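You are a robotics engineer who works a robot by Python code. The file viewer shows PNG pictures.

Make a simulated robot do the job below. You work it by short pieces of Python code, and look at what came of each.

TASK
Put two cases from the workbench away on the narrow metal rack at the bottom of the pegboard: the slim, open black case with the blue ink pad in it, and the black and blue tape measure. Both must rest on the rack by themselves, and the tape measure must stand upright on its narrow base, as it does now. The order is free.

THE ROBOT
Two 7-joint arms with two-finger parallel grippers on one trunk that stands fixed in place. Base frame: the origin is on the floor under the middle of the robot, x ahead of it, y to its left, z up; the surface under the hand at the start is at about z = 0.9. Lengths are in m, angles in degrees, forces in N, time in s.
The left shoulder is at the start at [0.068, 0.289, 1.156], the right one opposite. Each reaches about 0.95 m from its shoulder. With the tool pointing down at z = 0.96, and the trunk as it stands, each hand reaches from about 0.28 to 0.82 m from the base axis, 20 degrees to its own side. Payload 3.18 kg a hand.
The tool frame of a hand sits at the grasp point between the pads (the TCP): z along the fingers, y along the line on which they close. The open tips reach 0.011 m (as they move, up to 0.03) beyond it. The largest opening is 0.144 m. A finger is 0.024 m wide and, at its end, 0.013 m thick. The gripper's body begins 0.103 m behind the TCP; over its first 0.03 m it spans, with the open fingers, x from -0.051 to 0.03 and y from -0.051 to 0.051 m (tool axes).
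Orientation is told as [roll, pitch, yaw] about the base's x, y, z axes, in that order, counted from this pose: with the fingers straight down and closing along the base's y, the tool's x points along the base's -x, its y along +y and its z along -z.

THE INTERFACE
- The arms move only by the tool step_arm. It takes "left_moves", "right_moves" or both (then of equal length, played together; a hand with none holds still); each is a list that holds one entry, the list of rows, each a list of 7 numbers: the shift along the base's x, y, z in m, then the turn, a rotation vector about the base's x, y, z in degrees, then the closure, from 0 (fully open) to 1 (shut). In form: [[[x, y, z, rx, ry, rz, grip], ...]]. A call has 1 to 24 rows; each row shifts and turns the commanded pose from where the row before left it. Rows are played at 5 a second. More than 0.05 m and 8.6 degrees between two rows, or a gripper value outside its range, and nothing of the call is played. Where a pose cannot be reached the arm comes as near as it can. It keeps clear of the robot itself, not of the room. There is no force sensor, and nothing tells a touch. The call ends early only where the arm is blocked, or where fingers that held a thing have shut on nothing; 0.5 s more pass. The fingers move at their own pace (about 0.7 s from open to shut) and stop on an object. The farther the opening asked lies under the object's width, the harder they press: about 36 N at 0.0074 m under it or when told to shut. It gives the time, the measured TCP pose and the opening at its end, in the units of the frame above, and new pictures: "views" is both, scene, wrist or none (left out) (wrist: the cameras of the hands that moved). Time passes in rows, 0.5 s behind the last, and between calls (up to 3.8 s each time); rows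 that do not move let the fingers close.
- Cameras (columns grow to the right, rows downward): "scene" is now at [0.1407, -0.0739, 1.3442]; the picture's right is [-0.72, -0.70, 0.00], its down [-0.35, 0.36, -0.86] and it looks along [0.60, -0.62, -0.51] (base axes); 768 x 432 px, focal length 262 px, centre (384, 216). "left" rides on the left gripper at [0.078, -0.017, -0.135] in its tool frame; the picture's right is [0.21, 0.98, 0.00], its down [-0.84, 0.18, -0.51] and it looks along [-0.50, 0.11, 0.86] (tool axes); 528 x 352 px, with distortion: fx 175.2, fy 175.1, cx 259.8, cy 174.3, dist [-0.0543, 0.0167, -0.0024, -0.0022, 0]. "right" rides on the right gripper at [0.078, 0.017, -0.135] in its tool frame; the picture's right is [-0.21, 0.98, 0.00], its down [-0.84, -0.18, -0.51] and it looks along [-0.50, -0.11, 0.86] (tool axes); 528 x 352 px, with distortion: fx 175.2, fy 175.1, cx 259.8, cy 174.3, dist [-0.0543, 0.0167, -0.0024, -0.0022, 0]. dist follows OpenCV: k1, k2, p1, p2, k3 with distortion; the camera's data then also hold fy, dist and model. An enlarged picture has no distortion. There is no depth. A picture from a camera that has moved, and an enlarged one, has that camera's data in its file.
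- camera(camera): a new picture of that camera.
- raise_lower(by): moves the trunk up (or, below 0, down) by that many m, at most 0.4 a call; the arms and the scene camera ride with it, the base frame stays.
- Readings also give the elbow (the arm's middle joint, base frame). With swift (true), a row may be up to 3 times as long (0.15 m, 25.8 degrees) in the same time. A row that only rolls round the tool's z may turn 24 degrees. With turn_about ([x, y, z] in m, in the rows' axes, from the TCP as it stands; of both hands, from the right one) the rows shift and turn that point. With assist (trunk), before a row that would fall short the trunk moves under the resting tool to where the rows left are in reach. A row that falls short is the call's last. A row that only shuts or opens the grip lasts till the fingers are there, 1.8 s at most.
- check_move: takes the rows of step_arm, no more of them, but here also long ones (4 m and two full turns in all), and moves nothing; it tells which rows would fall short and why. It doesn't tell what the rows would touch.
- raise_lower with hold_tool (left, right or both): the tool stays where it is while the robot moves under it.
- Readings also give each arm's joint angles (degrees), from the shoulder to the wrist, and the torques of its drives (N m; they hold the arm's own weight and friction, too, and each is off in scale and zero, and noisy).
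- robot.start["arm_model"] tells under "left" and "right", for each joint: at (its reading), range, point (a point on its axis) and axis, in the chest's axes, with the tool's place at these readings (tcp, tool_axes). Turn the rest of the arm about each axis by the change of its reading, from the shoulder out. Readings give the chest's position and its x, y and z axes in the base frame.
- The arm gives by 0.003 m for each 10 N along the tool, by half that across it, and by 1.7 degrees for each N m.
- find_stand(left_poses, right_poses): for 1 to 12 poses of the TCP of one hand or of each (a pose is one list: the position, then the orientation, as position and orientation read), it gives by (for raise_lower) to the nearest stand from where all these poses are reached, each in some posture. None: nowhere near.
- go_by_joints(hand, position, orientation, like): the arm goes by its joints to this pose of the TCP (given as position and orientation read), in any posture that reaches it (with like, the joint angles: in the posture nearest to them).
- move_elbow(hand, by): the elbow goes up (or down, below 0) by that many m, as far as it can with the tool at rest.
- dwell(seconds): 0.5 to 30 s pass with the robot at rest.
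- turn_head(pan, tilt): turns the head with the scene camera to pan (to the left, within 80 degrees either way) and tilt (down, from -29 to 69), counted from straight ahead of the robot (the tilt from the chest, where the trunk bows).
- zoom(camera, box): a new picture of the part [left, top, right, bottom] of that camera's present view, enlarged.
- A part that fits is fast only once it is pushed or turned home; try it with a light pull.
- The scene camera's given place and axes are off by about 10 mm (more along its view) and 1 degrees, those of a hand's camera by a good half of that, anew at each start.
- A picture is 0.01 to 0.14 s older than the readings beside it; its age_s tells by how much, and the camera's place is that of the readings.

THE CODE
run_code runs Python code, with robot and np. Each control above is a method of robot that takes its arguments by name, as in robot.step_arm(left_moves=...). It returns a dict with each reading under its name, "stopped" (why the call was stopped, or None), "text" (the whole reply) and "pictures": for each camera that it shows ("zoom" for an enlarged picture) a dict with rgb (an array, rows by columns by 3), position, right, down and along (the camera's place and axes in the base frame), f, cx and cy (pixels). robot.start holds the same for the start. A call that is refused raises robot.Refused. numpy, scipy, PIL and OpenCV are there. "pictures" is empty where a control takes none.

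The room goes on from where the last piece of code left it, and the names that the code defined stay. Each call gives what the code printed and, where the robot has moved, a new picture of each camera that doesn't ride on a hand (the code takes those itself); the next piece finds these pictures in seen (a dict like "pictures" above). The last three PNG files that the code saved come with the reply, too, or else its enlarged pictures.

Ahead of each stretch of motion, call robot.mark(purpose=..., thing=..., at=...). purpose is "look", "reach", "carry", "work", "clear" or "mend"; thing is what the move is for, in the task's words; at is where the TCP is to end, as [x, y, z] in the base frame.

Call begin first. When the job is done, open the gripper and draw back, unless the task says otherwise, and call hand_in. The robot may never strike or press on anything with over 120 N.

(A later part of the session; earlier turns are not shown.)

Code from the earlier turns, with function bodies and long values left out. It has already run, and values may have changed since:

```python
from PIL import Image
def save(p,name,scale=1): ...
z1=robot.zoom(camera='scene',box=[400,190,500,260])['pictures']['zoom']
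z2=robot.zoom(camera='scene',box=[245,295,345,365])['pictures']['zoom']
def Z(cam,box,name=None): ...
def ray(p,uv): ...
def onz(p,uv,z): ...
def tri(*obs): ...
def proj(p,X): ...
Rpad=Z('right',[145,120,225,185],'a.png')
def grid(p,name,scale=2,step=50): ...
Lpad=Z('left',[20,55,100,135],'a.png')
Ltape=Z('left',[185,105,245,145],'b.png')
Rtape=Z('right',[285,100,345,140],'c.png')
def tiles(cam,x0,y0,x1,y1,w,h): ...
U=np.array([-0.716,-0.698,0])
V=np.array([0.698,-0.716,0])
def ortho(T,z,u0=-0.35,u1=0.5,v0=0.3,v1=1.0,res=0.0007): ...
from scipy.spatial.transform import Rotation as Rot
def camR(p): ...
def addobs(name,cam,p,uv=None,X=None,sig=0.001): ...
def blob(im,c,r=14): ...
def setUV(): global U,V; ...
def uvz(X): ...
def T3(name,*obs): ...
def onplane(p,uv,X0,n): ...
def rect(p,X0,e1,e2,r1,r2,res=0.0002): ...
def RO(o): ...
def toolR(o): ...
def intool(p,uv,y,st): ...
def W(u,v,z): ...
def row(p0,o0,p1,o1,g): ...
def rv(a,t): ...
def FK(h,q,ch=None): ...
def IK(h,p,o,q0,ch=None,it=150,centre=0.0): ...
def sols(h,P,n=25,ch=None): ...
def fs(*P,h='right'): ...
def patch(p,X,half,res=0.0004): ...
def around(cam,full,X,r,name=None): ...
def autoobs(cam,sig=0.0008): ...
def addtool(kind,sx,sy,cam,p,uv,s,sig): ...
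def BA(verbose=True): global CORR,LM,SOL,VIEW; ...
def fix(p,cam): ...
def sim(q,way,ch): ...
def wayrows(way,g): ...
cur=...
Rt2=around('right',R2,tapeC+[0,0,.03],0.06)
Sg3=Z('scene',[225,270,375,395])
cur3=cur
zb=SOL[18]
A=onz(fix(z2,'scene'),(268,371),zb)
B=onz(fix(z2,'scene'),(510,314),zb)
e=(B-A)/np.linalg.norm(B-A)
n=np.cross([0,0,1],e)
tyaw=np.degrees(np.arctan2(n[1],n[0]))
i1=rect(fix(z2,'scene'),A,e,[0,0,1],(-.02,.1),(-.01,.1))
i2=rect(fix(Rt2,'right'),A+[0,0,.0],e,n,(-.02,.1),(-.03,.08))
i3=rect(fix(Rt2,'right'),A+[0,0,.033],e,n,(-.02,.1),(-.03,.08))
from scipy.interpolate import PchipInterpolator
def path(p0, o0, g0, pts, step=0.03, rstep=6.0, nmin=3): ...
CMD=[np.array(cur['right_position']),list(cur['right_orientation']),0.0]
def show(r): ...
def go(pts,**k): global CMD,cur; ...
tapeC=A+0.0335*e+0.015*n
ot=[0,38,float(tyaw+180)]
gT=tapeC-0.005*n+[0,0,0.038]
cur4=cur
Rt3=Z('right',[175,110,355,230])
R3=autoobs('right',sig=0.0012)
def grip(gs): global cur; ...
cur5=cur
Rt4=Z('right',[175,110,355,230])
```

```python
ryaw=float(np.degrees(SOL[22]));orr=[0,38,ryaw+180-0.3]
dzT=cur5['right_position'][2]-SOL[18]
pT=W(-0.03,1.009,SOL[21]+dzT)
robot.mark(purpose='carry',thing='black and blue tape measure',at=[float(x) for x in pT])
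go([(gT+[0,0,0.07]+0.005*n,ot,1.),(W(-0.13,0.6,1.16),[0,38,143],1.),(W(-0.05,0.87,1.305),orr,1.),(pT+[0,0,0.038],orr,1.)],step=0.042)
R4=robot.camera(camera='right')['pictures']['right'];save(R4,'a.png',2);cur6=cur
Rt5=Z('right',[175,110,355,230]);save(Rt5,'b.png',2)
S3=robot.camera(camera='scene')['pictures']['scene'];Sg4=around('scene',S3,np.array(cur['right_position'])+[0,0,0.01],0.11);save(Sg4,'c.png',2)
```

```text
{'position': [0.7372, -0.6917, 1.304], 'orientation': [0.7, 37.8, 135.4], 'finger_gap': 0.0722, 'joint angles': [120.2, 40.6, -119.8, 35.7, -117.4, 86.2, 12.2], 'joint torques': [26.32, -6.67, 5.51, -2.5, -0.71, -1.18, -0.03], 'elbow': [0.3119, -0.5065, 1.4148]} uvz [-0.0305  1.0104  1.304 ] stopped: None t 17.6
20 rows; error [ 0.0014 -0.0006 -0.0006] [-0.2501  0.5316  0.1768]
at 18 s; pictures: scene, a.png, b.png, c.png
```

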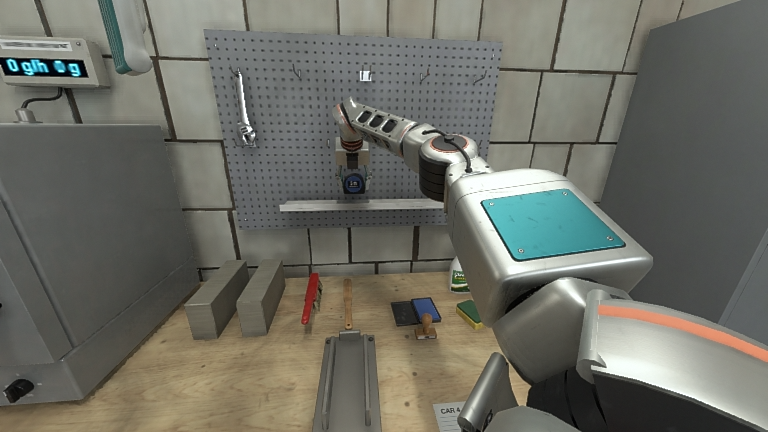

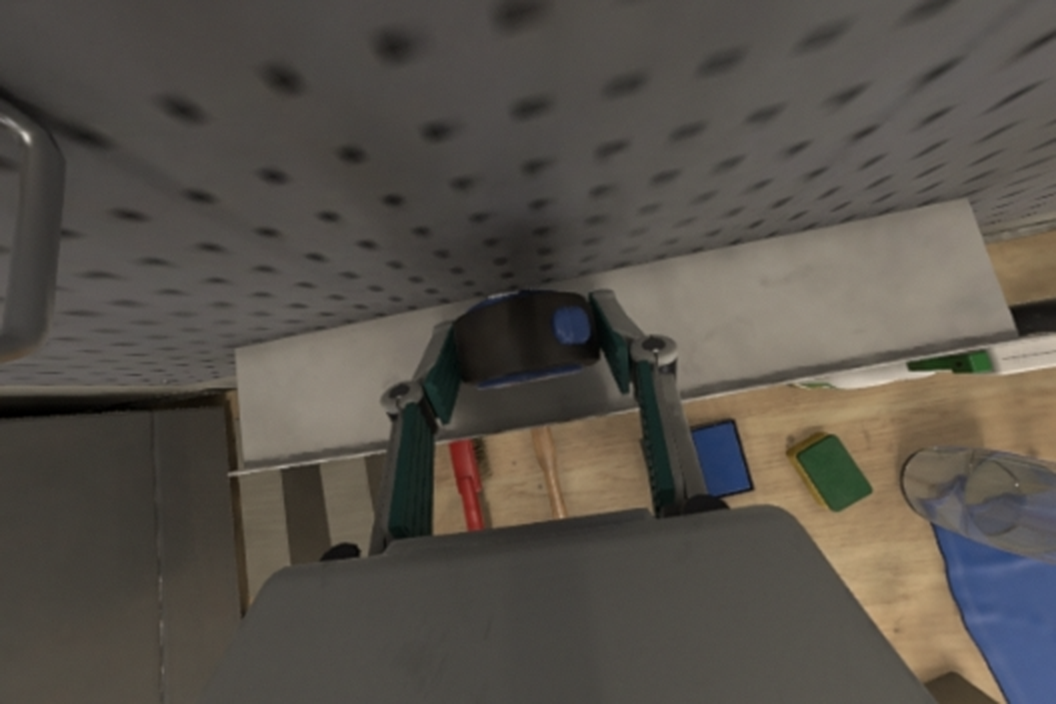

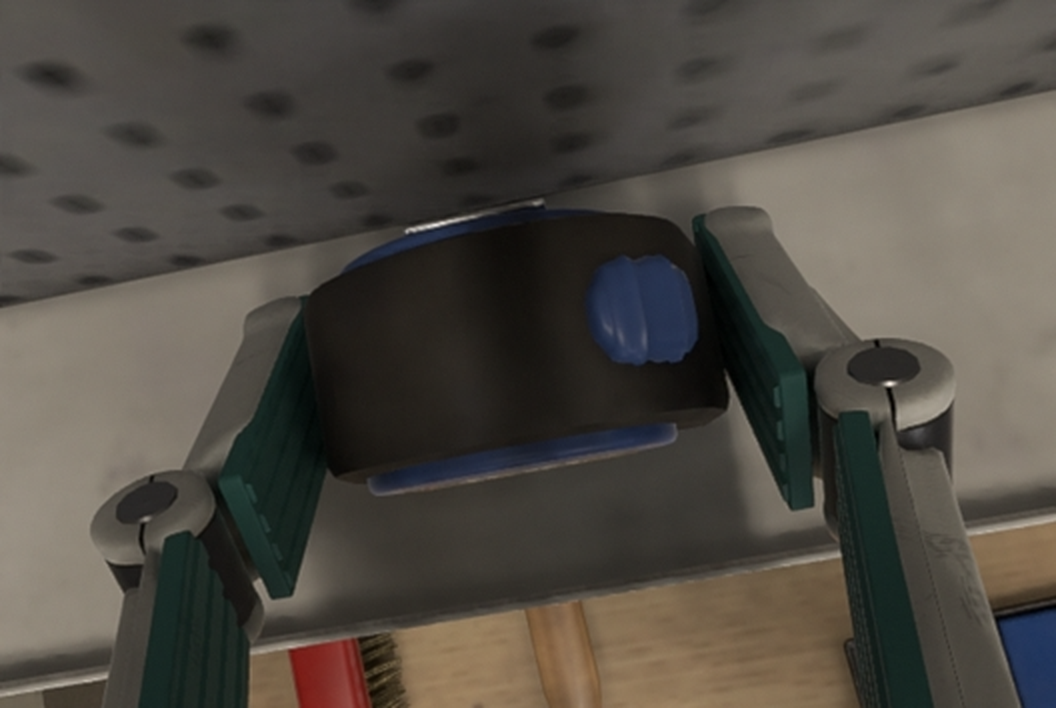

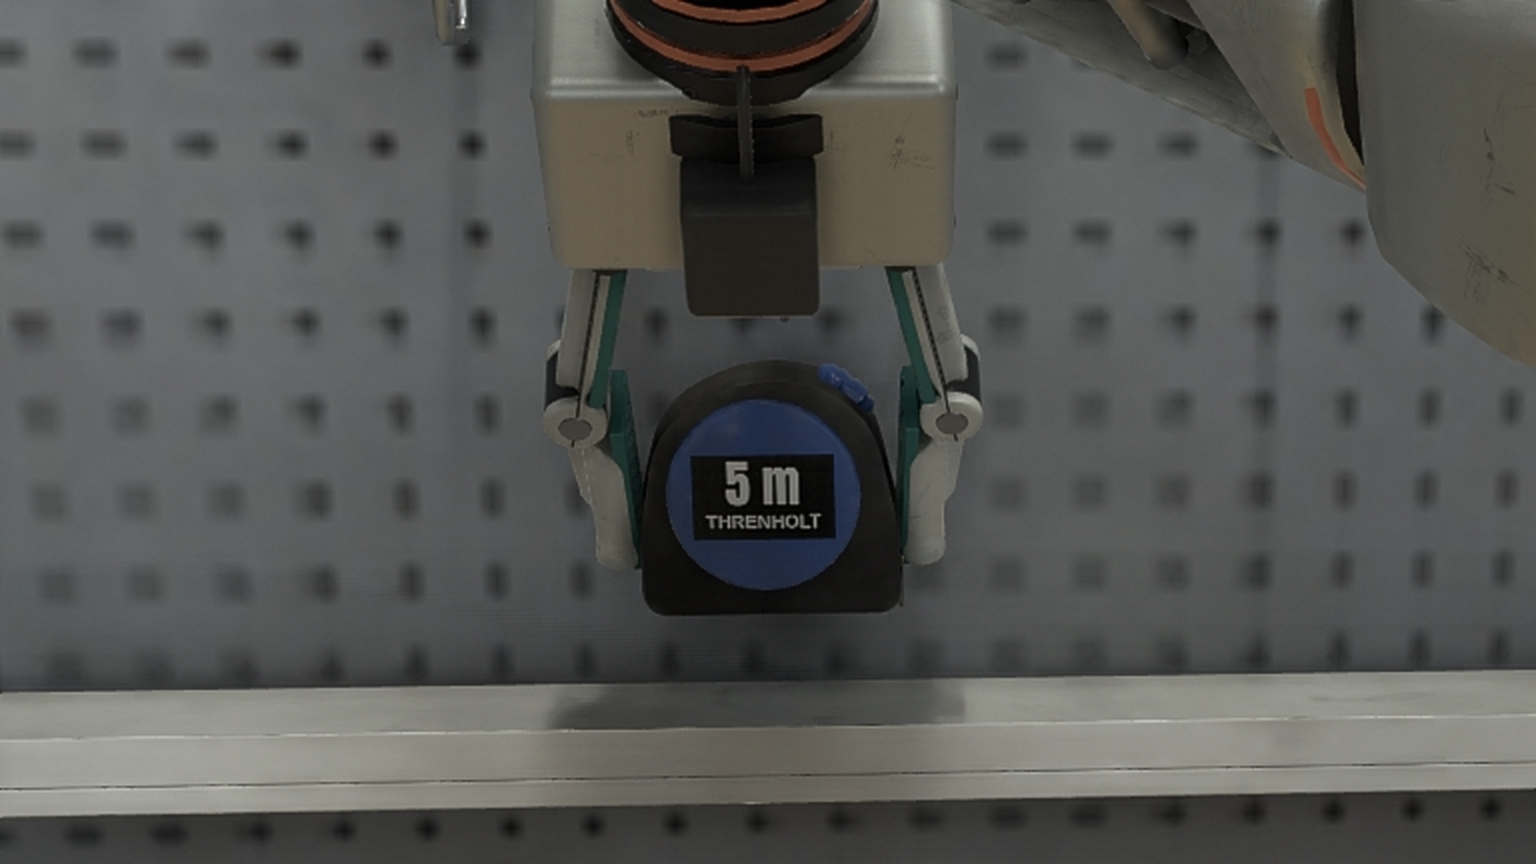

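```python
RL=around('right',R4,(LM['rL_seam']+LM['rL_back'])/2,0.075);RR_=around('right',R4,(LM['rR_seam']+LM['rR_back'])/2,0.075)
save(RL,'a.png',2);save(RR_,'b.png',2)
for nme in ('rL_back','rL_top'):print(nme,2*proj(fix(RL,'right'),LM[nme]))
for nme in ('rR_back','rR_top'):print(nme,2*proj(fix(RR_,'right'),LM[nme]))
```

```text
rL_back [515.893  134.3315]
rL_top [482.5726 588.8295]
rR_back [789.0844 157.1476]
rR_top [1035.6988  555.4267]
at 18 s; pictures: a.png, b.png
```

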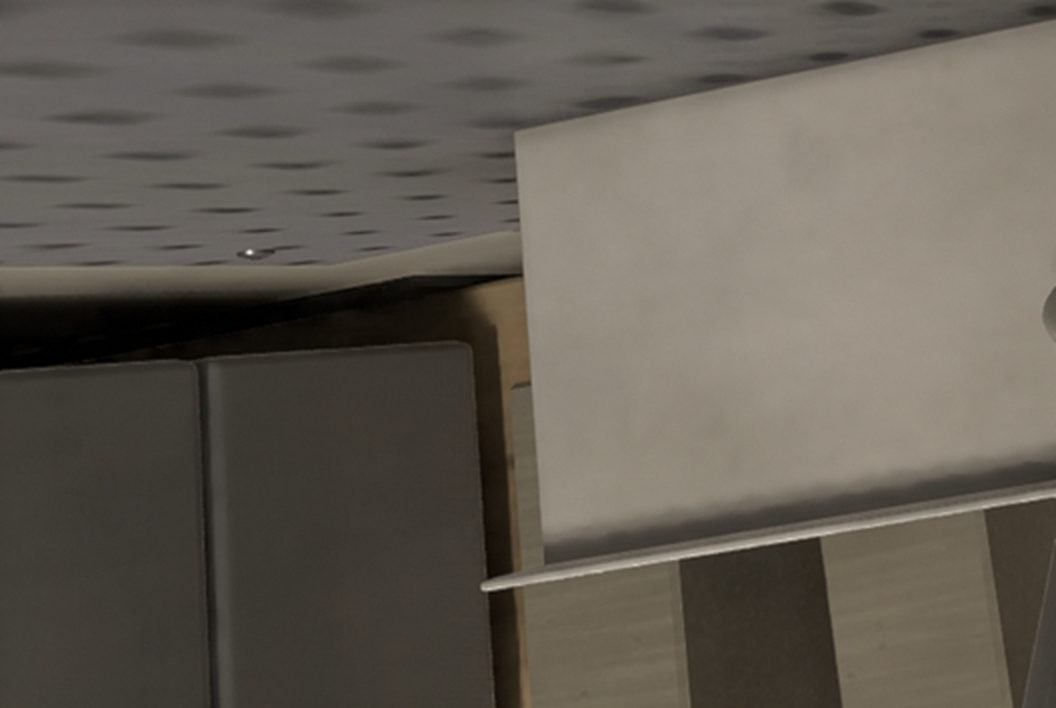

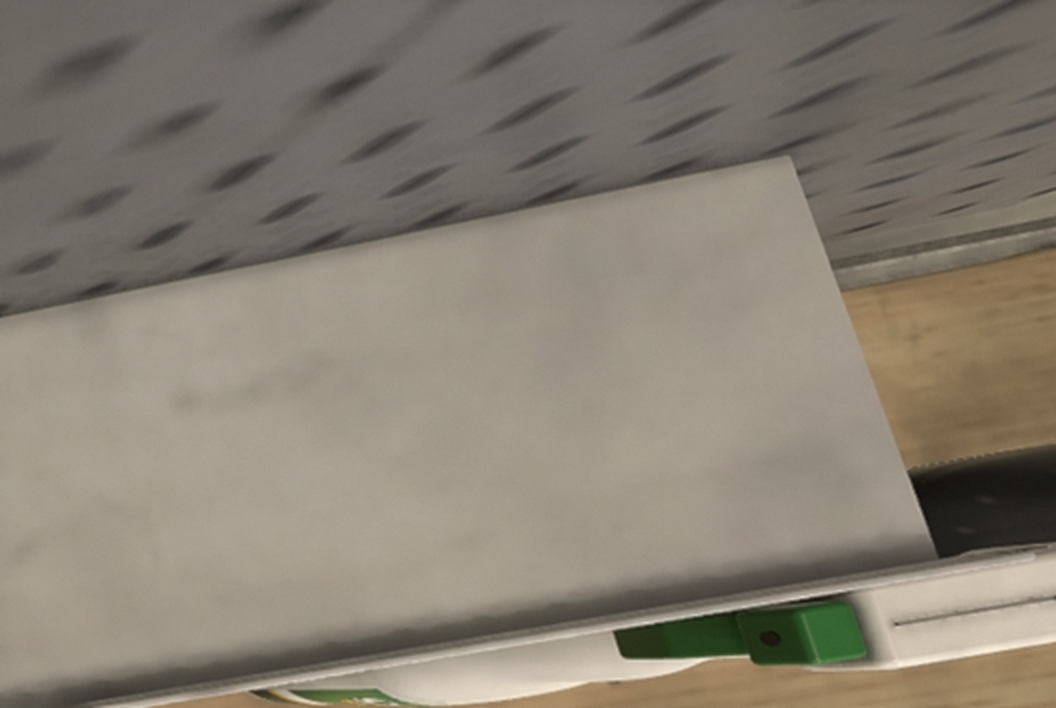

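```python
addobs('rL_back','right',RL,(515/2,131/2));addobs('rL_top','right',RL,(481/2,591/2));addobs('rR_back','right',RR_,(790/2,156/2))
go([(pT-[0,0,0.0005],orr,1.)],step=0.01)
Rt6=Z('right',[175,110,355,230]);save(Rt6,'b.png',2)
Sg5=around('scene',S3,np.array(cur['right_position'])+[0,0,0.01],0.11);save(Sg5,'c.png',2);cur7=cur
```

```text
{'position': [0.737, -0.6915, 1.2679], 'orientation': [0.5, 37.9, 135.3], 'finger_gap': 0.0722, 'joint angles': [119.0, 44.6, -119.8, 43.5, -119.0, 83.0, 18.7], 'joint torques': [23.33, -7.58, 6.38, -2.26, -0.34, -0.73, 0.03], 'elbow': [0.2991, -0.5268, 1.4029]} uvz [-0.0305  1.0102  1.2679] stopped: None t 19.1
6 rows; error [ 0.0012 -0.0004  0.0018] [-0.2084  0.3493  0.1993]
at 19 s; pictures: scene, b.png, c.png
```

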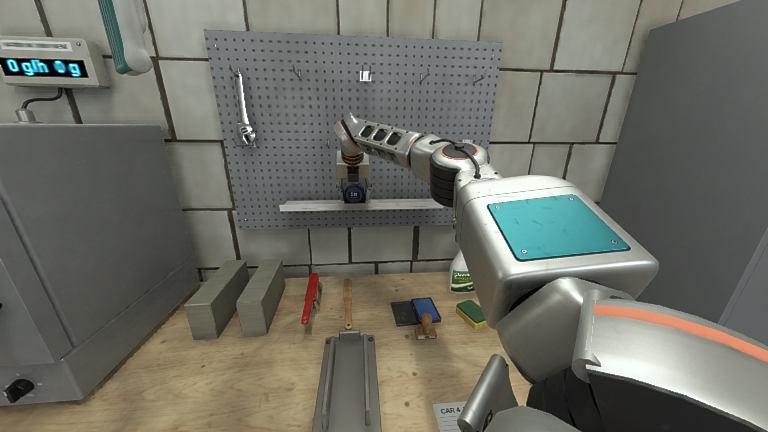

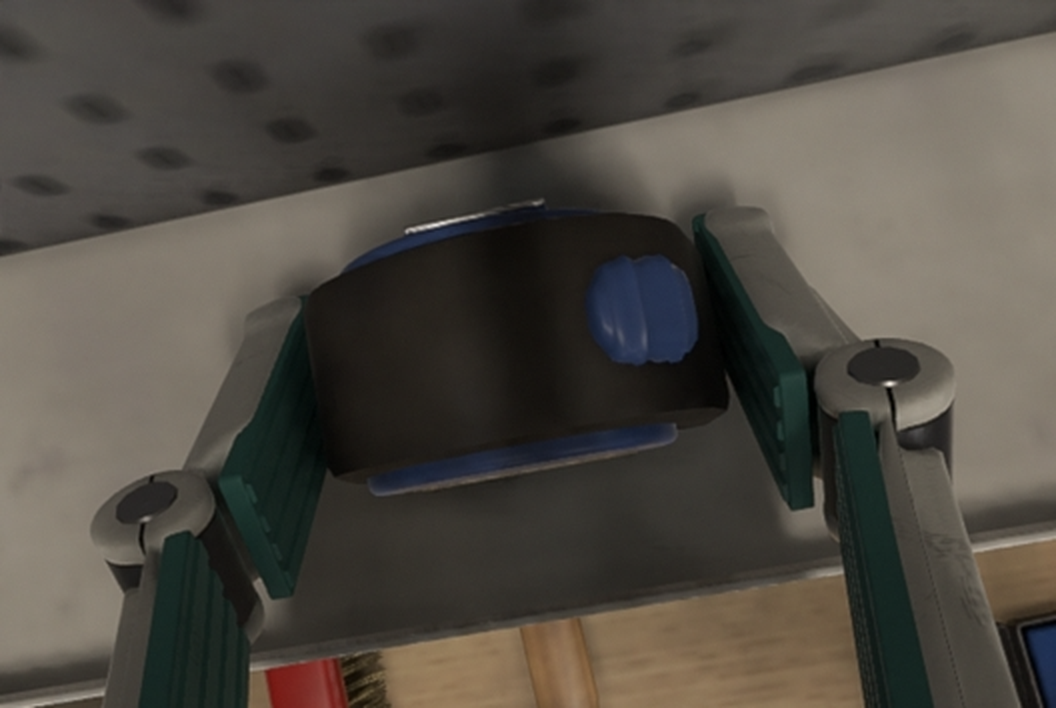

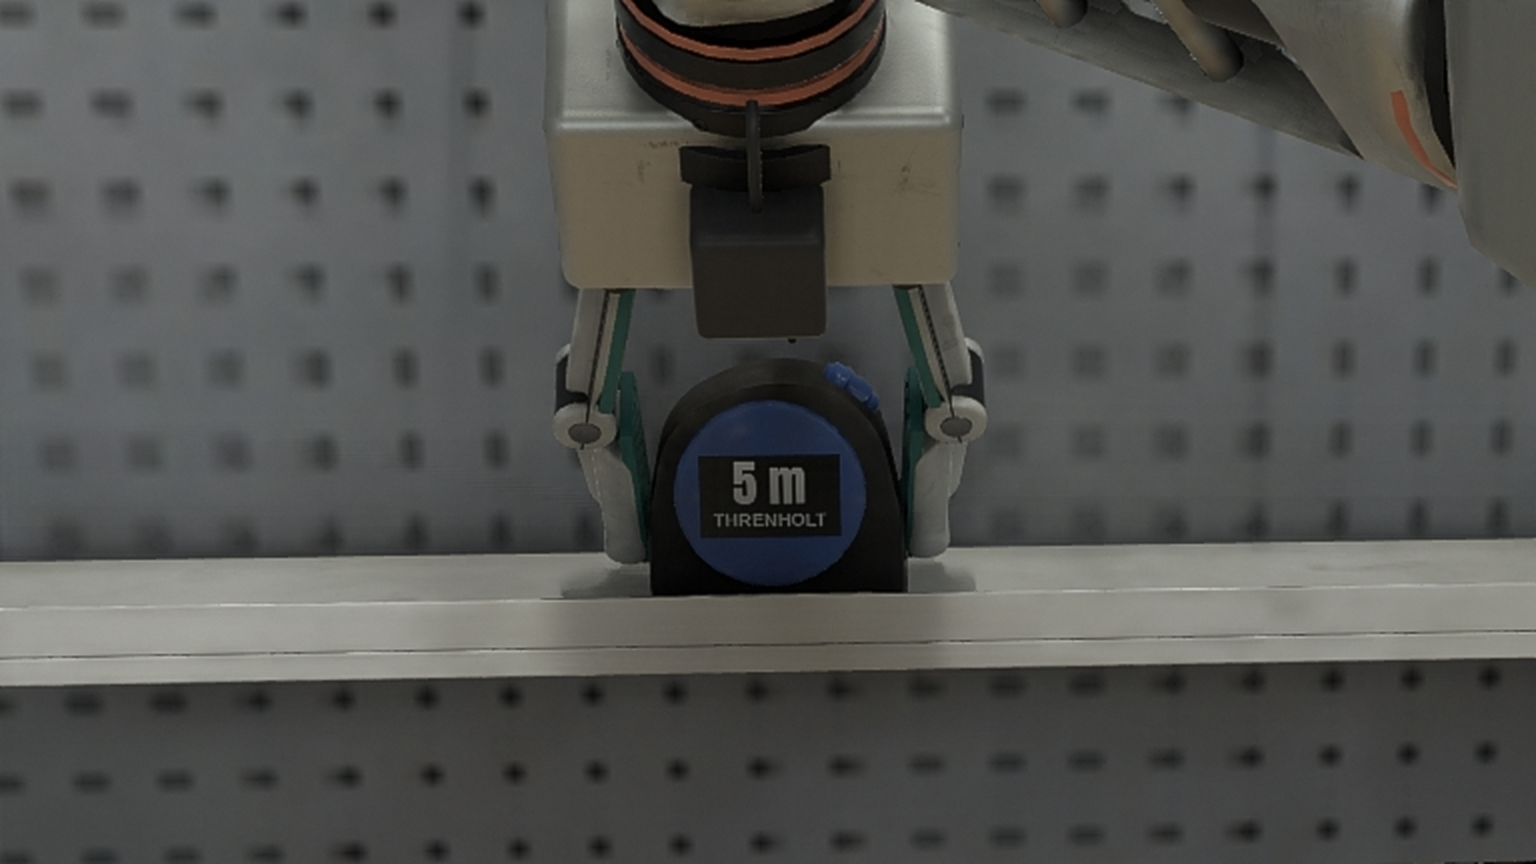

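```python
BA()
def toolray(p,cam,uv,s):
    Rt=toolR(s['right_orientation']);o,d=ray(fix(p,cam),uv);return (o-np.array(s['right_position']))@Rt,d@Rt
def ttri(*obs):
    A_=np.zeros((3,3));b=np.zeros(3);rs=[toolray(*o) for o in obs]
    for o,d in rs:M=np.eye(3)-np.outer(d,d);A_+=M;b+=M@o
    X=np.linalg.solve(A_,b);return X,[round(float(np.linalg.norm(np.cross(X-o,d))),4) for o,d in rs]
h=lambda *a:np.array(a)/2
for p,uv,s in ((Sg3,h(760,529),cur3),(Sg4,h(754,316),cur6),(Sg5,h(762,337),cur7)):
    o,d=toolray(p,'scene',uv,s);print([o+d*(x-o[0])/d[0] for x in (-0.05,-0.065,-0.08)])
print('box',ttri((Sg3,'scene',h(678,544),cur3),(Sg4,'scene',h(689,315),cur6)),ttri((Sg3,'scene',h(840,510),cur3),(Sg4,'scene',h(819,314),cur6)))
print('knuckles',ttri((Sg4,'scene',h(574,429),cur6),(Sg5,'scene',h(585,432),cur7)))
for p,cam,uv,s,x in ((Sg4,'scene',h(574,429),cur6,-0.013),(Sg4,'scene',h(952,423),cur6,-0.013),(Rt5,'right',h(146,502),cur6,0.013),(Rt5,'right',h(883,367),cur6,0.013),(Rt3,'right',h(24,545),cur4,0.013),(Rt3,'right',h(1031,361),cur4,0.013),(Rt5,'right',h(695,216),cur6,0.0122),(Rt3,'right',h(790,208),cur4,0.0122),(Rt3,'right',h(224,324),cur4,0.0122)):
    o,d=toolray(p,cam,uv,s);print(cam,s['right_finger_gap'],o+d*(x-o[0])/d[0])
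Sp=around('scene',S3,W(0.16,0.81,0.92),0.075);save(Sp,'a.png',2)
c1=T3('base far right top',(Rpad,'right',(141,231)),(z1,'scene',(456,128)),(Lpad,'left',(122,161)))
c2=T3('base near right top',(Rpad,'right',(178,109)),(z1,'scene',(528,238)),(Lpad,'left',(181,63)))
c3=T3('base far left top',(Rpad,'right',(237,271)),(z1,'scene',(324,131)),(Lpad,'left',(225,241)))
T3('lid far left top',(Rpad,'right',(333,305)),(z1,'scene',(188,148)),(Lpad,'left',(331,314)))
T3('lid near left top',(Rpad,'right',(381,196)),(z1,'scene',(229,265)),(Lpad,'left',(397,233)))
knob=T3('knob centre',(Rpad,'right',(270,120)),(z1,'scene',(440,218)),(Lpad,'left',(238,104)))
```

```text
scene [0.0033 0.0065 0.0027] [-0.0519  0.5062 -0.4635] sd [0.0007 0.001  0.001 ]
left [ 0.0054  0.0006 -0.007 ] [-0.0374  0.0848 -0.2652] sd [0.001  0.0014 0.0013]
right [-0.0049 -0.0025 -0.0126] [-0.5265  0.1048  0.4204] sd [0.0006 0.0006 0.001 ]
zb,cx,cy,cz,an,len,depth,lip,th [ 0.901   0.6834 -0.6825  1.229  -0.7843  0.5384  0.0967  0.0142  0.0076] -44.93422793829683
sd [0.0012 0.0007 0.0008 0.0011 0.0018 0.0007 0.0003 0.0002 0.0003]
tool [ 0.0122  0.0726  0.0098  0.0131  0.0869 -0.0508] rack [0.2696 0.9658 1.229 ] [-0.2687  1.0625  1.229 ]
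rms 0.4348948618697202 [] view noise [0.0008 0.0002 0.0007 0.0004 0.0008 0.0011]
[array([-0.05  , -0.0001, -0.1146]), array([-0.065 ,  0.0007, -0.1348]), array([-0.08  ,  0.0014, -0.155 ])]
[array([-0.05  ,  0.0002, -0.1153]), array([-0.065 ,  0.0007, -0.1313]), array([-0.08  ,  0.0012, -0.1472])]
[array([-0.05  ,  0.0009, -0.1144]), array([-0.065 ,  0.0014, -0.132 ]), array([-0.08  ,  0.002 , -0.1496])]
box (array([-0.0497, -0.0153, -0.1157]), [0.0, 0.0]) (array([-0.0543,  0.0155, -0.1202]), [0.0003, 0.0003])
knuckles (array([-0.0214, -0.0489, -0.0433]), [0.0006, 0.0006])
scene 0.0722 [-0.013  -0.0506 -0.0337]
scene 0.0722 [-0.013   0.0502 -0.0335]
right 0.0722 [ 0.013  -0.05   -0.0372]
right 0.0722 [ 0.013   0.0489 -0.037 ]
right 0.1037 [ 0.013  -0.0657 -0.0409]
right 0.1037 [ 0.013   0.0659 -0.0402]
right 0.0722 [0.0122 0.0354 0.0225]
right 0.1037 [0.0122 0.0519 0.0195]
right 0.1037 [ 0.0122 -0.0517  0.0182]
base far right top [ 0.4716 -0.7918  0.918 ] uvz [0.2274 0.8931 0.918 ] [0.0004, 0.0004, 0.0007]
base near right top [ 0.3921 -0.7201  0.9191] uvz [0.2328 0.7862 0.9191] [0.0008, 0.0004, 0.0004]
base far left top [ 0.5177 -0.7374  0.9193] uvz [0.1564 0.8874 0.9193] [0.0006, 0.0006, 0.0006]
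lid far left top [ 0.566  -0.6839  0.9107] uvz [0.0843 0.8837 0.9107] [0.0005, 0.0007, 0.0011]
lid near left top [ 0.4864 -0.6133  0.909 ] uvz [0.0906 0.7775 0.909 ] [0.0007, 0.0007, 0.0012]
knob centre [ 0.4001 -0.6404  0.9644] uvz [0.1707 0.7355 0.9644] [0.0008, 0.0015, 0.0022]
at 19 s; pictures: a.png
```

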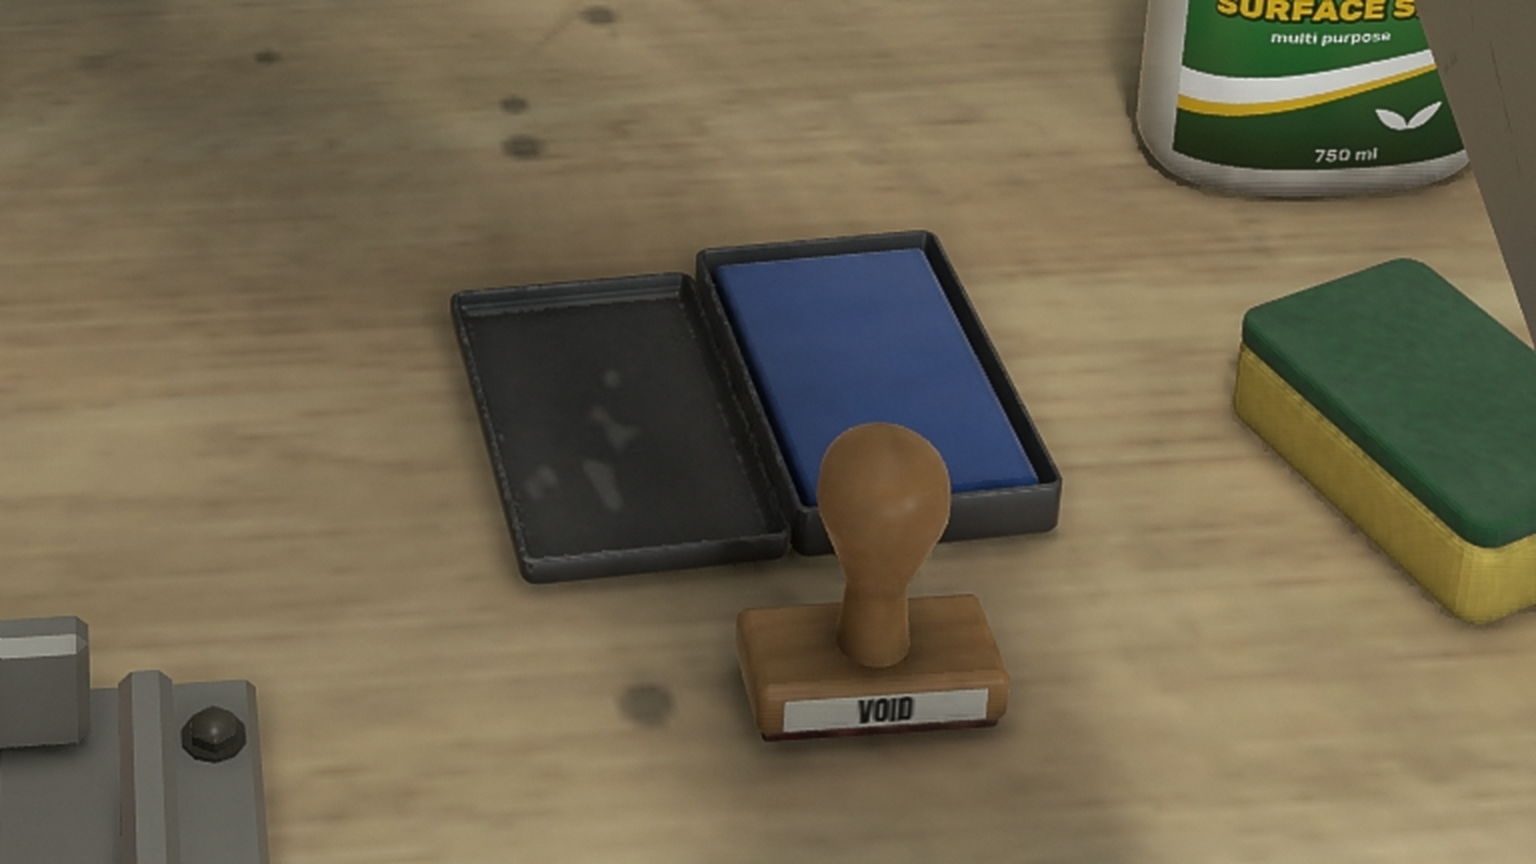

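```python
pv=(c1-c2);pv[2]=0;pv/=np.linalg.norm(pv);pu=np.array([pv[1],-pv[0],0]);pyaw=float(np.degrees(np.arctan2(pv[1],pv[0])))+0.3
padC=(c2+c3)/2;padC[2]=SOL[18];print(uvz(padC),pyaw)
op=[0,38,pyaw+180];gP=padC-0.017*pv+[0,0,0.0385]
back=[(pT-0.05*V+[0,0,0.04],orr,0.28),(pT-0.125*V+0.015*U+[0,0,0.04],orr,0.28)]
onw=[(W(0.11,0.83,1.19),[0,38,137],0.28),(gP+[0,0,0.065],op,0.3)]
way=[(CMD[0],CMD[1])]+[(p[0],p[1]) for p in back+onw]+[(gP,op),(gP+[0,0,0.1],op),(W(0.18,0.86,1.31),orr),(W(0.18,0.985,1.31),[0,30,135]),(W(0.18,0.985,1.275),[0,30,135])]
print(robot.check_move(right_moves=[wayrows(way,0.3)])['text'])
robot.mark(purpose='clear',thing='black and blue tape measure',at=[float(x) for x in back[-1][0]])
rows=[[0,0,0,0,0,0,0.28]]+path(CMD[0],CMD[1],0.28,back,step=0.03)
cur=robot.step_arm(right_moves=[rows]);CMD=[back[-1][0],list(orr),0.28];show(cur)
Sg6=around('scene',S3,pT,0.11);save(Sg6,'c.png',1)
R5=robot.camera(camera='right')['pictures']['right'];save(R5,'a.png',2)
```

```text
[0.1946 0.8368 0.901 ] -41.7354153019192
every row is in reach
{'position': [0.6372, -0.6137, 1.3078], 'orientation': [0.3, 38.1, 135.4], 'finger_gap': 0.1032, 'joint angles': [138.1, 57.7, -125.0, 82.1, -132.3, 100.0, 31.8], 'joint torques': [17.54, -11.34, 9.72, -2.94, -0.44, -0.53, -0.1], 'elbow': [0.2106, -0.5823, 1.4323]} uvz [-0.0156  0.8845  1.3078] stopped: None t 21.4
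at 21 s; pictures: scene, c.png, a.png
```

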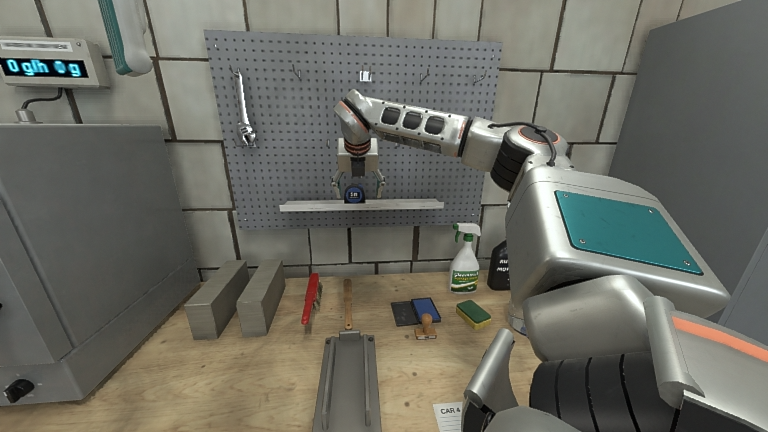

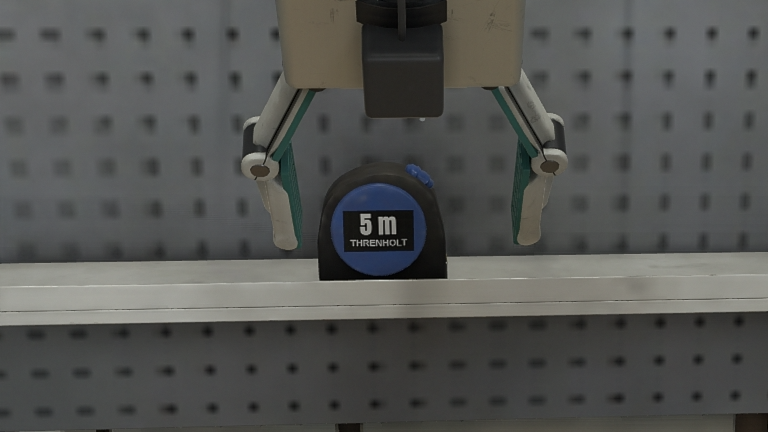

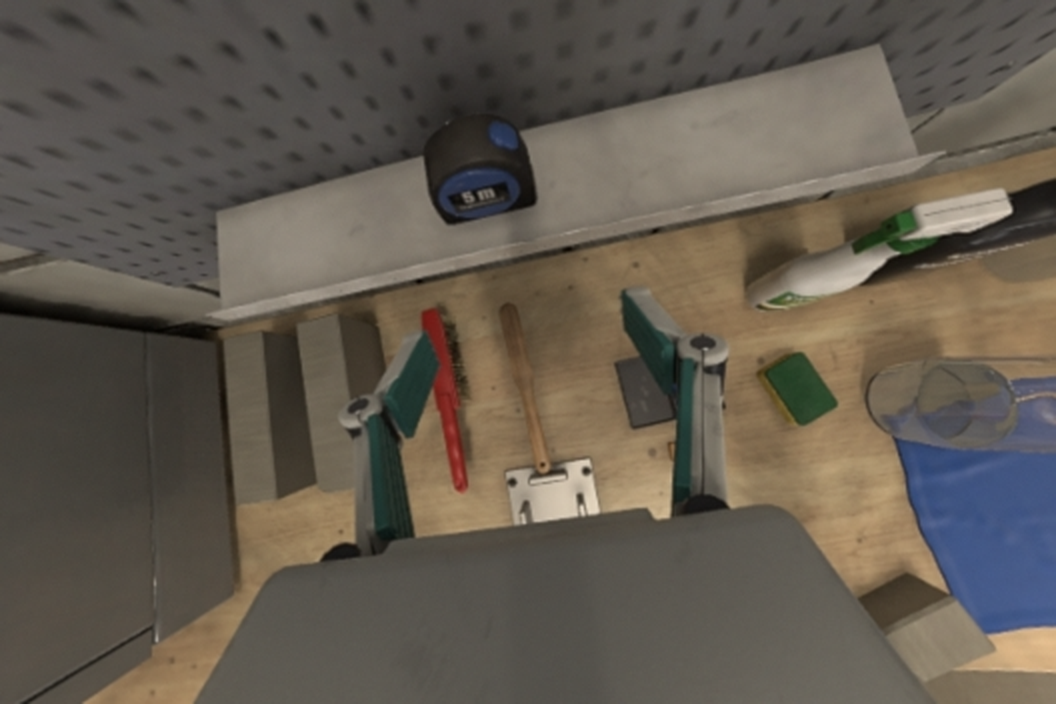

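```python
robot.mark(purpose='reach',thing='open black case with the blue ink pad',at=[float(x) for x in gP])
go(onw,step=0.04);cur8=cur
R6=autoobs('right',sig=0.001);save(R6,'a.png',2)
Rp2=around('right',R6,padC-0.03*pu+[0,0,0.01],0.085);save(Rp2,'b.png',2)
Sp2=around('scene',S3,padC+[0,0,0.05],0.11);save(Sp2,'c.png',2)
BA()
```

```text
{'position': [0.4429, -0.7179, 1.0047], 'orientation': [0.5, 38.0, 138.9], 'finger_gap': 0.1005, 'joint angles': [112.8, 104.9, -120.9, 113.7, -152.8, 74.6, 40.9], 'joint torques': [5.97, -6.75, 10.23, 2.07, -0.44, -0.52, -0.12], 'elbow': [-0.0055, -0.6461, 1.2409]} uvz [0.1954 0.8206 1.0047] stopped: None t 24.3
12 rows; error [ 0.0006 -0.0005  0.0002] [-0.2955  0.2607  0.3276]
right [('b0', 0.98, 1.6, -1.1), ('b7', 0.99, 1.6, -0.5), ('b8', 0.99, 1.8, -0.5)]
scene [0.0036 0.0063 0.0024] [-0.0409  0.4677 -0.4764] sd [0.0006 0.0009 0.0009]
left [ 0.0054  0.0007 -0.0075] [-0.0421  0.1175 -0.2959] sd [0.0009 0.0014 0.0012]
right [-0.0049 -0.0023 -0.013 ] [-0.5615  0.1116  0.3914] sd [0.0006 0.0006 0.001 ]
zb,cx,cy,cz,an,len,depth,lip,th [ 0.9011  0.6835 -0.6821  1.2294 -0.7837  0.5384  0.0967  0.0142  0.0076] -44.90302416708544
sd [0.0011 0.0007 0.0008 0.0011 0.0017 0.0006 0.0004 0.0002 0.0003]
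tool [ 0.0122  0.0727  0.0095  0.0131  0.0869 -0.0512] rack [0.2698 0.9656 1.2294] [-0.2686  1.0623  1.2294]
rms 0.43545968765156645 [] view noise [0.0008 0.0004 0.0006 0.0015 0.001  0.0011]
at 24 s; pictures: scene, a.png, b.png, c.png
```

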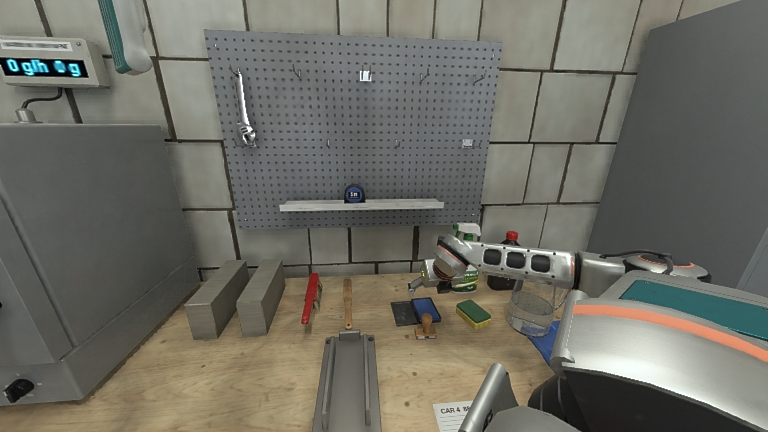

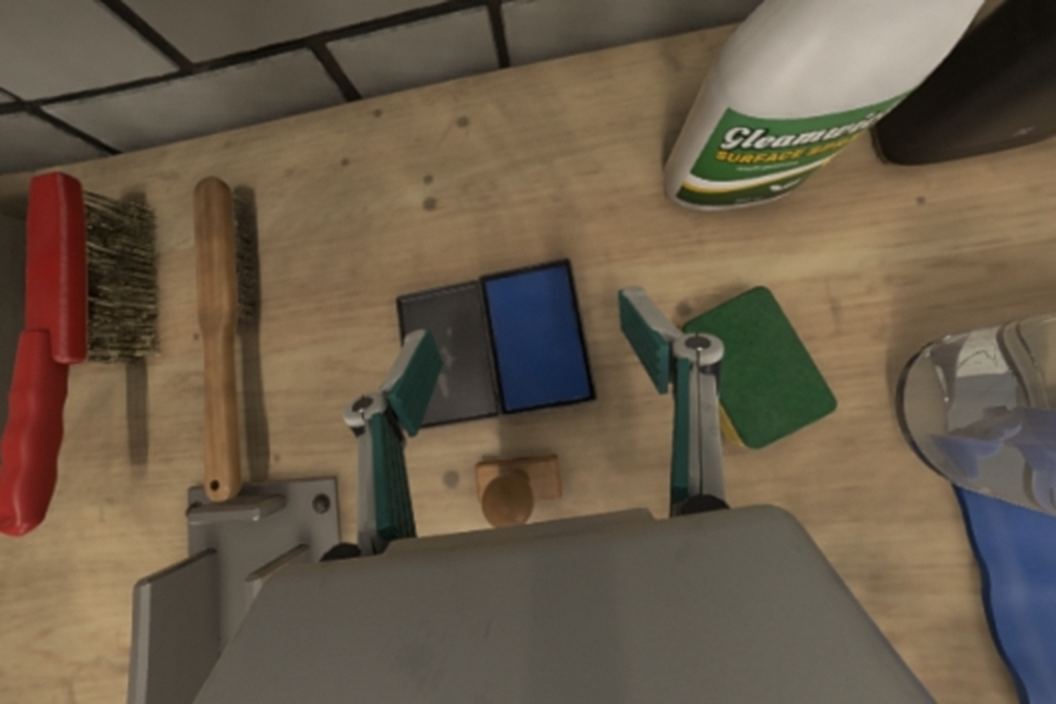

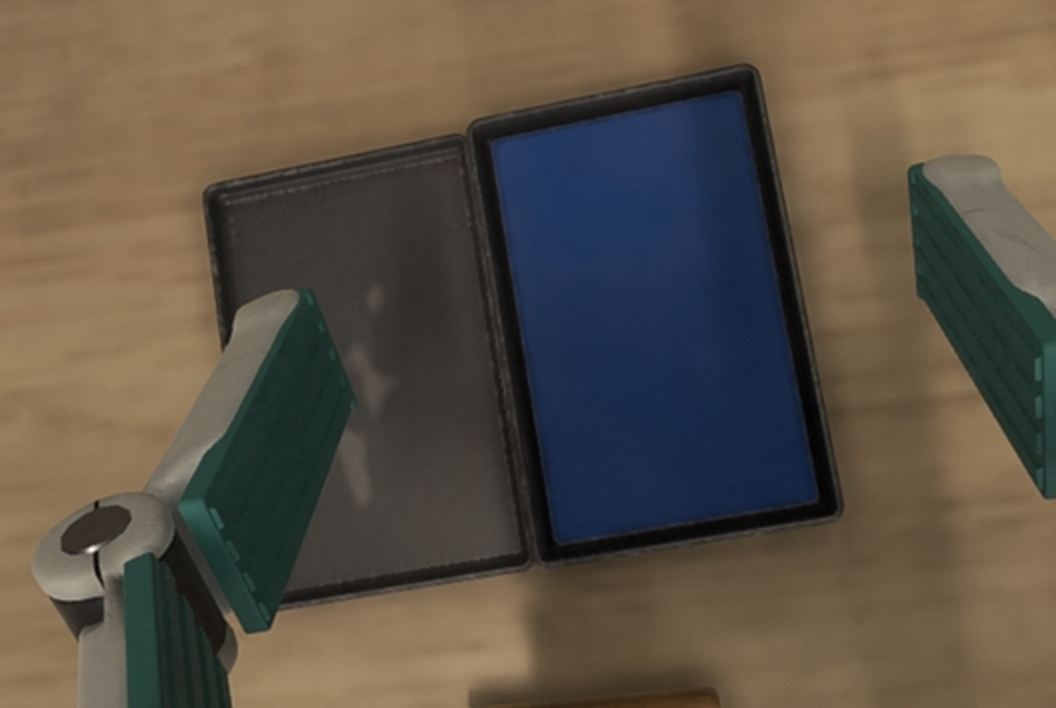

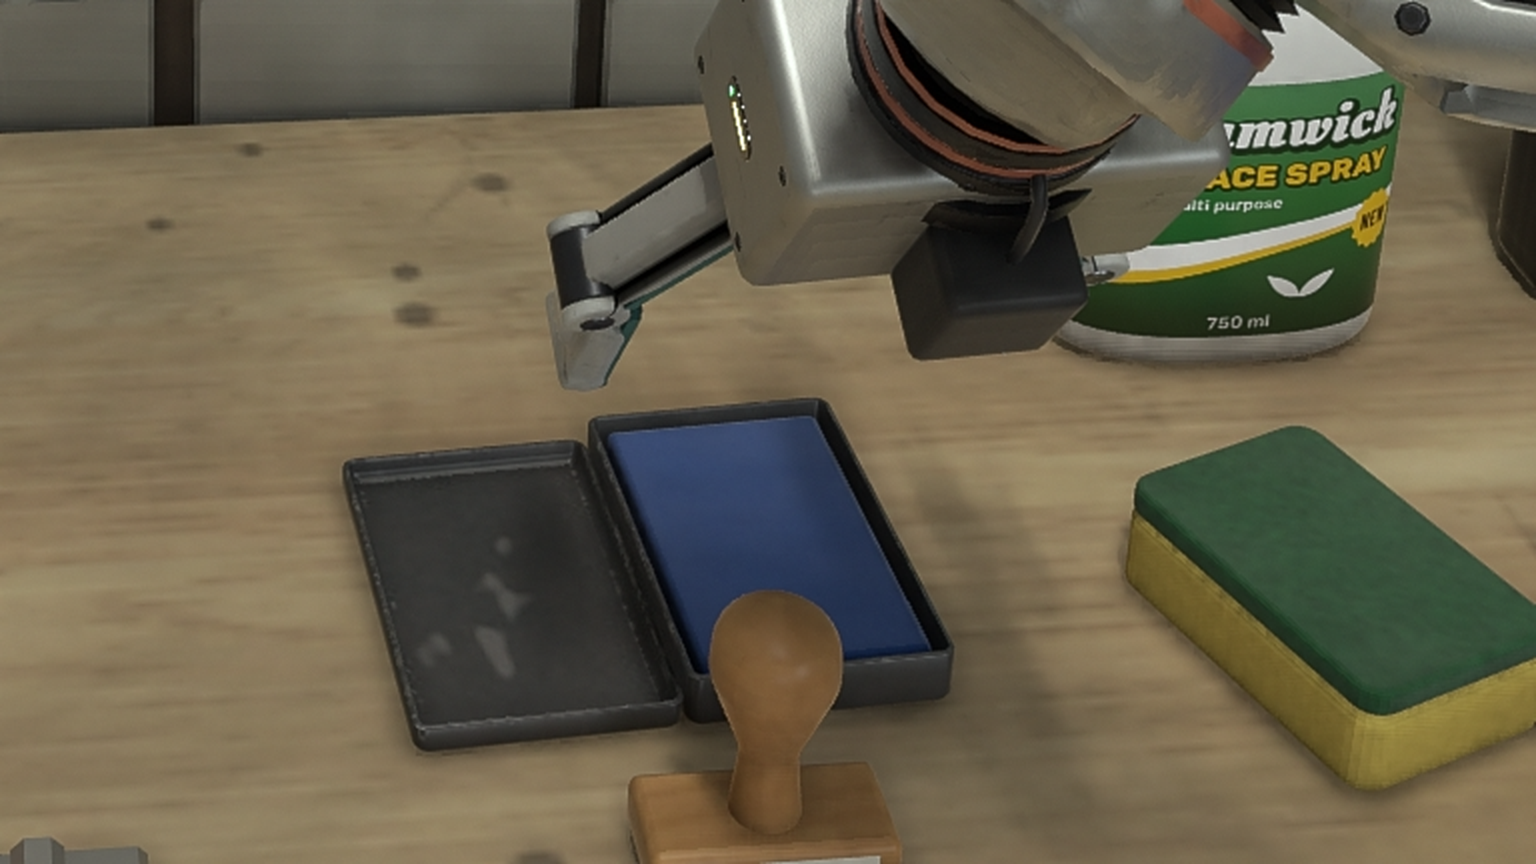

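```python
c1=T3('base far right',(Rp2,'right',h(757,63)),(Sp2,'scene',h(824,397)))
c2=T3('base near right',(Rp2,'right',h(845,517)),(Sp2,'scene',h(957,653)))
c3=T3('base far left',(Rp2,'right',h(466,122)),(Sp2,'scene',h(587,417)))
c4=T3('base near left',(Rp2,'right',h(534,567)),(Sp2,'scene',h(686,678)))
l1=T3('lid far right',(Rp2,'right',h(466,133)),(Sp2,'scene',h(582,439)))
l2=T3('lid near right',(Rp2,'right',h(533,569)),(Sp2,'scene',h(682,703)))
l3=T3('lid far left',(Rp2,'right',h(202,187)),(Sp2,'scene',h(341,459)))
knob=T3('knob',(R6,'right',h(506,501)),(Sp2,'scene',h(776,655)))
print('lid near right bottom',uvz(onplane(fix(Sp2,'scene'),h(670,725),l2,pv)),'top',uvz(onplane(fix(Sp2,'scene'),h(670,704),l2,pv)),'base bottom',uvz(onplane(fix(Sp2,'scene'),h(930,699),l2,pv)),'top',uvz(onplane(fix(Sp2,'scene'),h(934,656),l2,pv)))
print('tip',ttri((Rp2,'right',h(355,404),cur8),(Sp2,'scene',h(607,385),cur8)))
print('knuckle',ttri((Sp2,'scene',h(596,324),cur8),(Sg6,'scene',(260,171),{'right_position':[0.6372,-0.6137,1.3078],'right_orientation':[0.3,38.1,135.4]})))
t6=np.array(cur6['right_position'])
for uv in ((618,571),(925,565)):print('lowest tip below TCP',onplane(fix(Sg4,'scene'),h(*uv),t6+0.006*V,V)[2]-t6[2])
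print('tape bottom below TCP',onplane(fix(Sg4,'scene'),h(770,613),t6-0.009*V,V)[2]-t6[2])
```

```text
base far right [ 0.4734 -0.794   0.9165] uvz [0.2282 0.8958 0.9165] [0.0001, 0.0001]
base near right [ 0.3923 -0.722   0.9159] uvz [0.2345 0.7876 0.9159] [0.0001, 0.0001]
base far left [ 0.521  -0.7407  0.9166] uvz [0.1569 0.8919 0.9166] [0.0, 0.0]
base near left [ 0.4408 -0.6681  0.9161] uvz [0.162  0.7839 0.9161] [0.0003, 0.0003]
lid far right [ 0.5217 -0.7393  0.9097] uvz [0.1554 0.8915 0.9097] [0.0002, 0.0002]
lid near right [ 0.441  -0.6665  0.9093] uvz [0.1608 0.7828 0.9093] [0.0001, 0.0001]
lid far left [ 0.569  -0.6869  0.9094] uvz [0.0849 0.8879 0.9094] [0.0002, 0.0002]
knob [ 0.402  -0.6407  0.9628] uvz [0.17   0.737  0.9628] [0.0006, 0.0006]
lid near right bottom [0.158  0.7827 0.9026] top [0.1577 0.7827 0.9093] base bottom [0.228  0.7862 0.9028] top [0.228  0.7862 0.9166]
tip (array([-0.0126, -0.0509,  0.0203]), [0.0003, 0.0003])
knuckle (array([-0.0146, -0.066 , -0.0405]), [0.0006, 0.0006])
lowest tip below TCP -0.029197101470598508
lowest tip below TCP -0.028509703622222604
tape bottom below TCP -0.038201535632574
at 24 s; pictures: none, as the robot has not moved
```

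```python
pv=(c1-c2)+(c3-c4);pv[2]=0;pv/=np.linalg.norm(pv);pu=np.array([pv[1],-pv[0],0]);pyaw=float(np.degrees(np.arctan2(pv[1],pv[0])))
padC=(c1+c2+c3+c4)/4;padC[2]=0.902;print(uvz(padC),pyaw)
op=[-0.4,39.5,pyaw+180-0.5];gP=padC-0.020*pv;gP[2]=0.9379
robot.mark(purpose='reach',thing='open black case with the blue ink pad',at=[float(x) for x in gP])
go([(gP,op,0.38)],step=0.013);cur9=cur
Rp3=Z('right',[135,85,375,245]);save(Rp3,'b.png',2)
Sp3=around('scene',S3,padC-0.02*pu+[0,0,0.02],0.07);save(Sp3,'c.png',2)
```

```text
[0.1954 0.8398 0.902 ] -41.87708560242697
{'position': [0.4441, -0.7192, 0.9412], 'orientation': [-0.3, 39.8, 137.9], 'finger_gap': 0.0884, 'joint angles': [102.2, 100.9, -124.7, 111.0, -158.4, 60.6, 59.4], 'joint torques': [4.13, -2.74, 7.29, 1.36, 0.12, -0.07, -0.27], 'elbow': [0.0088, -0.6522, 1.2548]} uvz [0.1959 0.8222 0.9412] stopped: None t 26.6
8 rows; error [ 0.0021 -0.0013  0.0033] [-0.2587 -0.1703  0.2133]
at 27 s; pictures: scene, b.png, c.png
```

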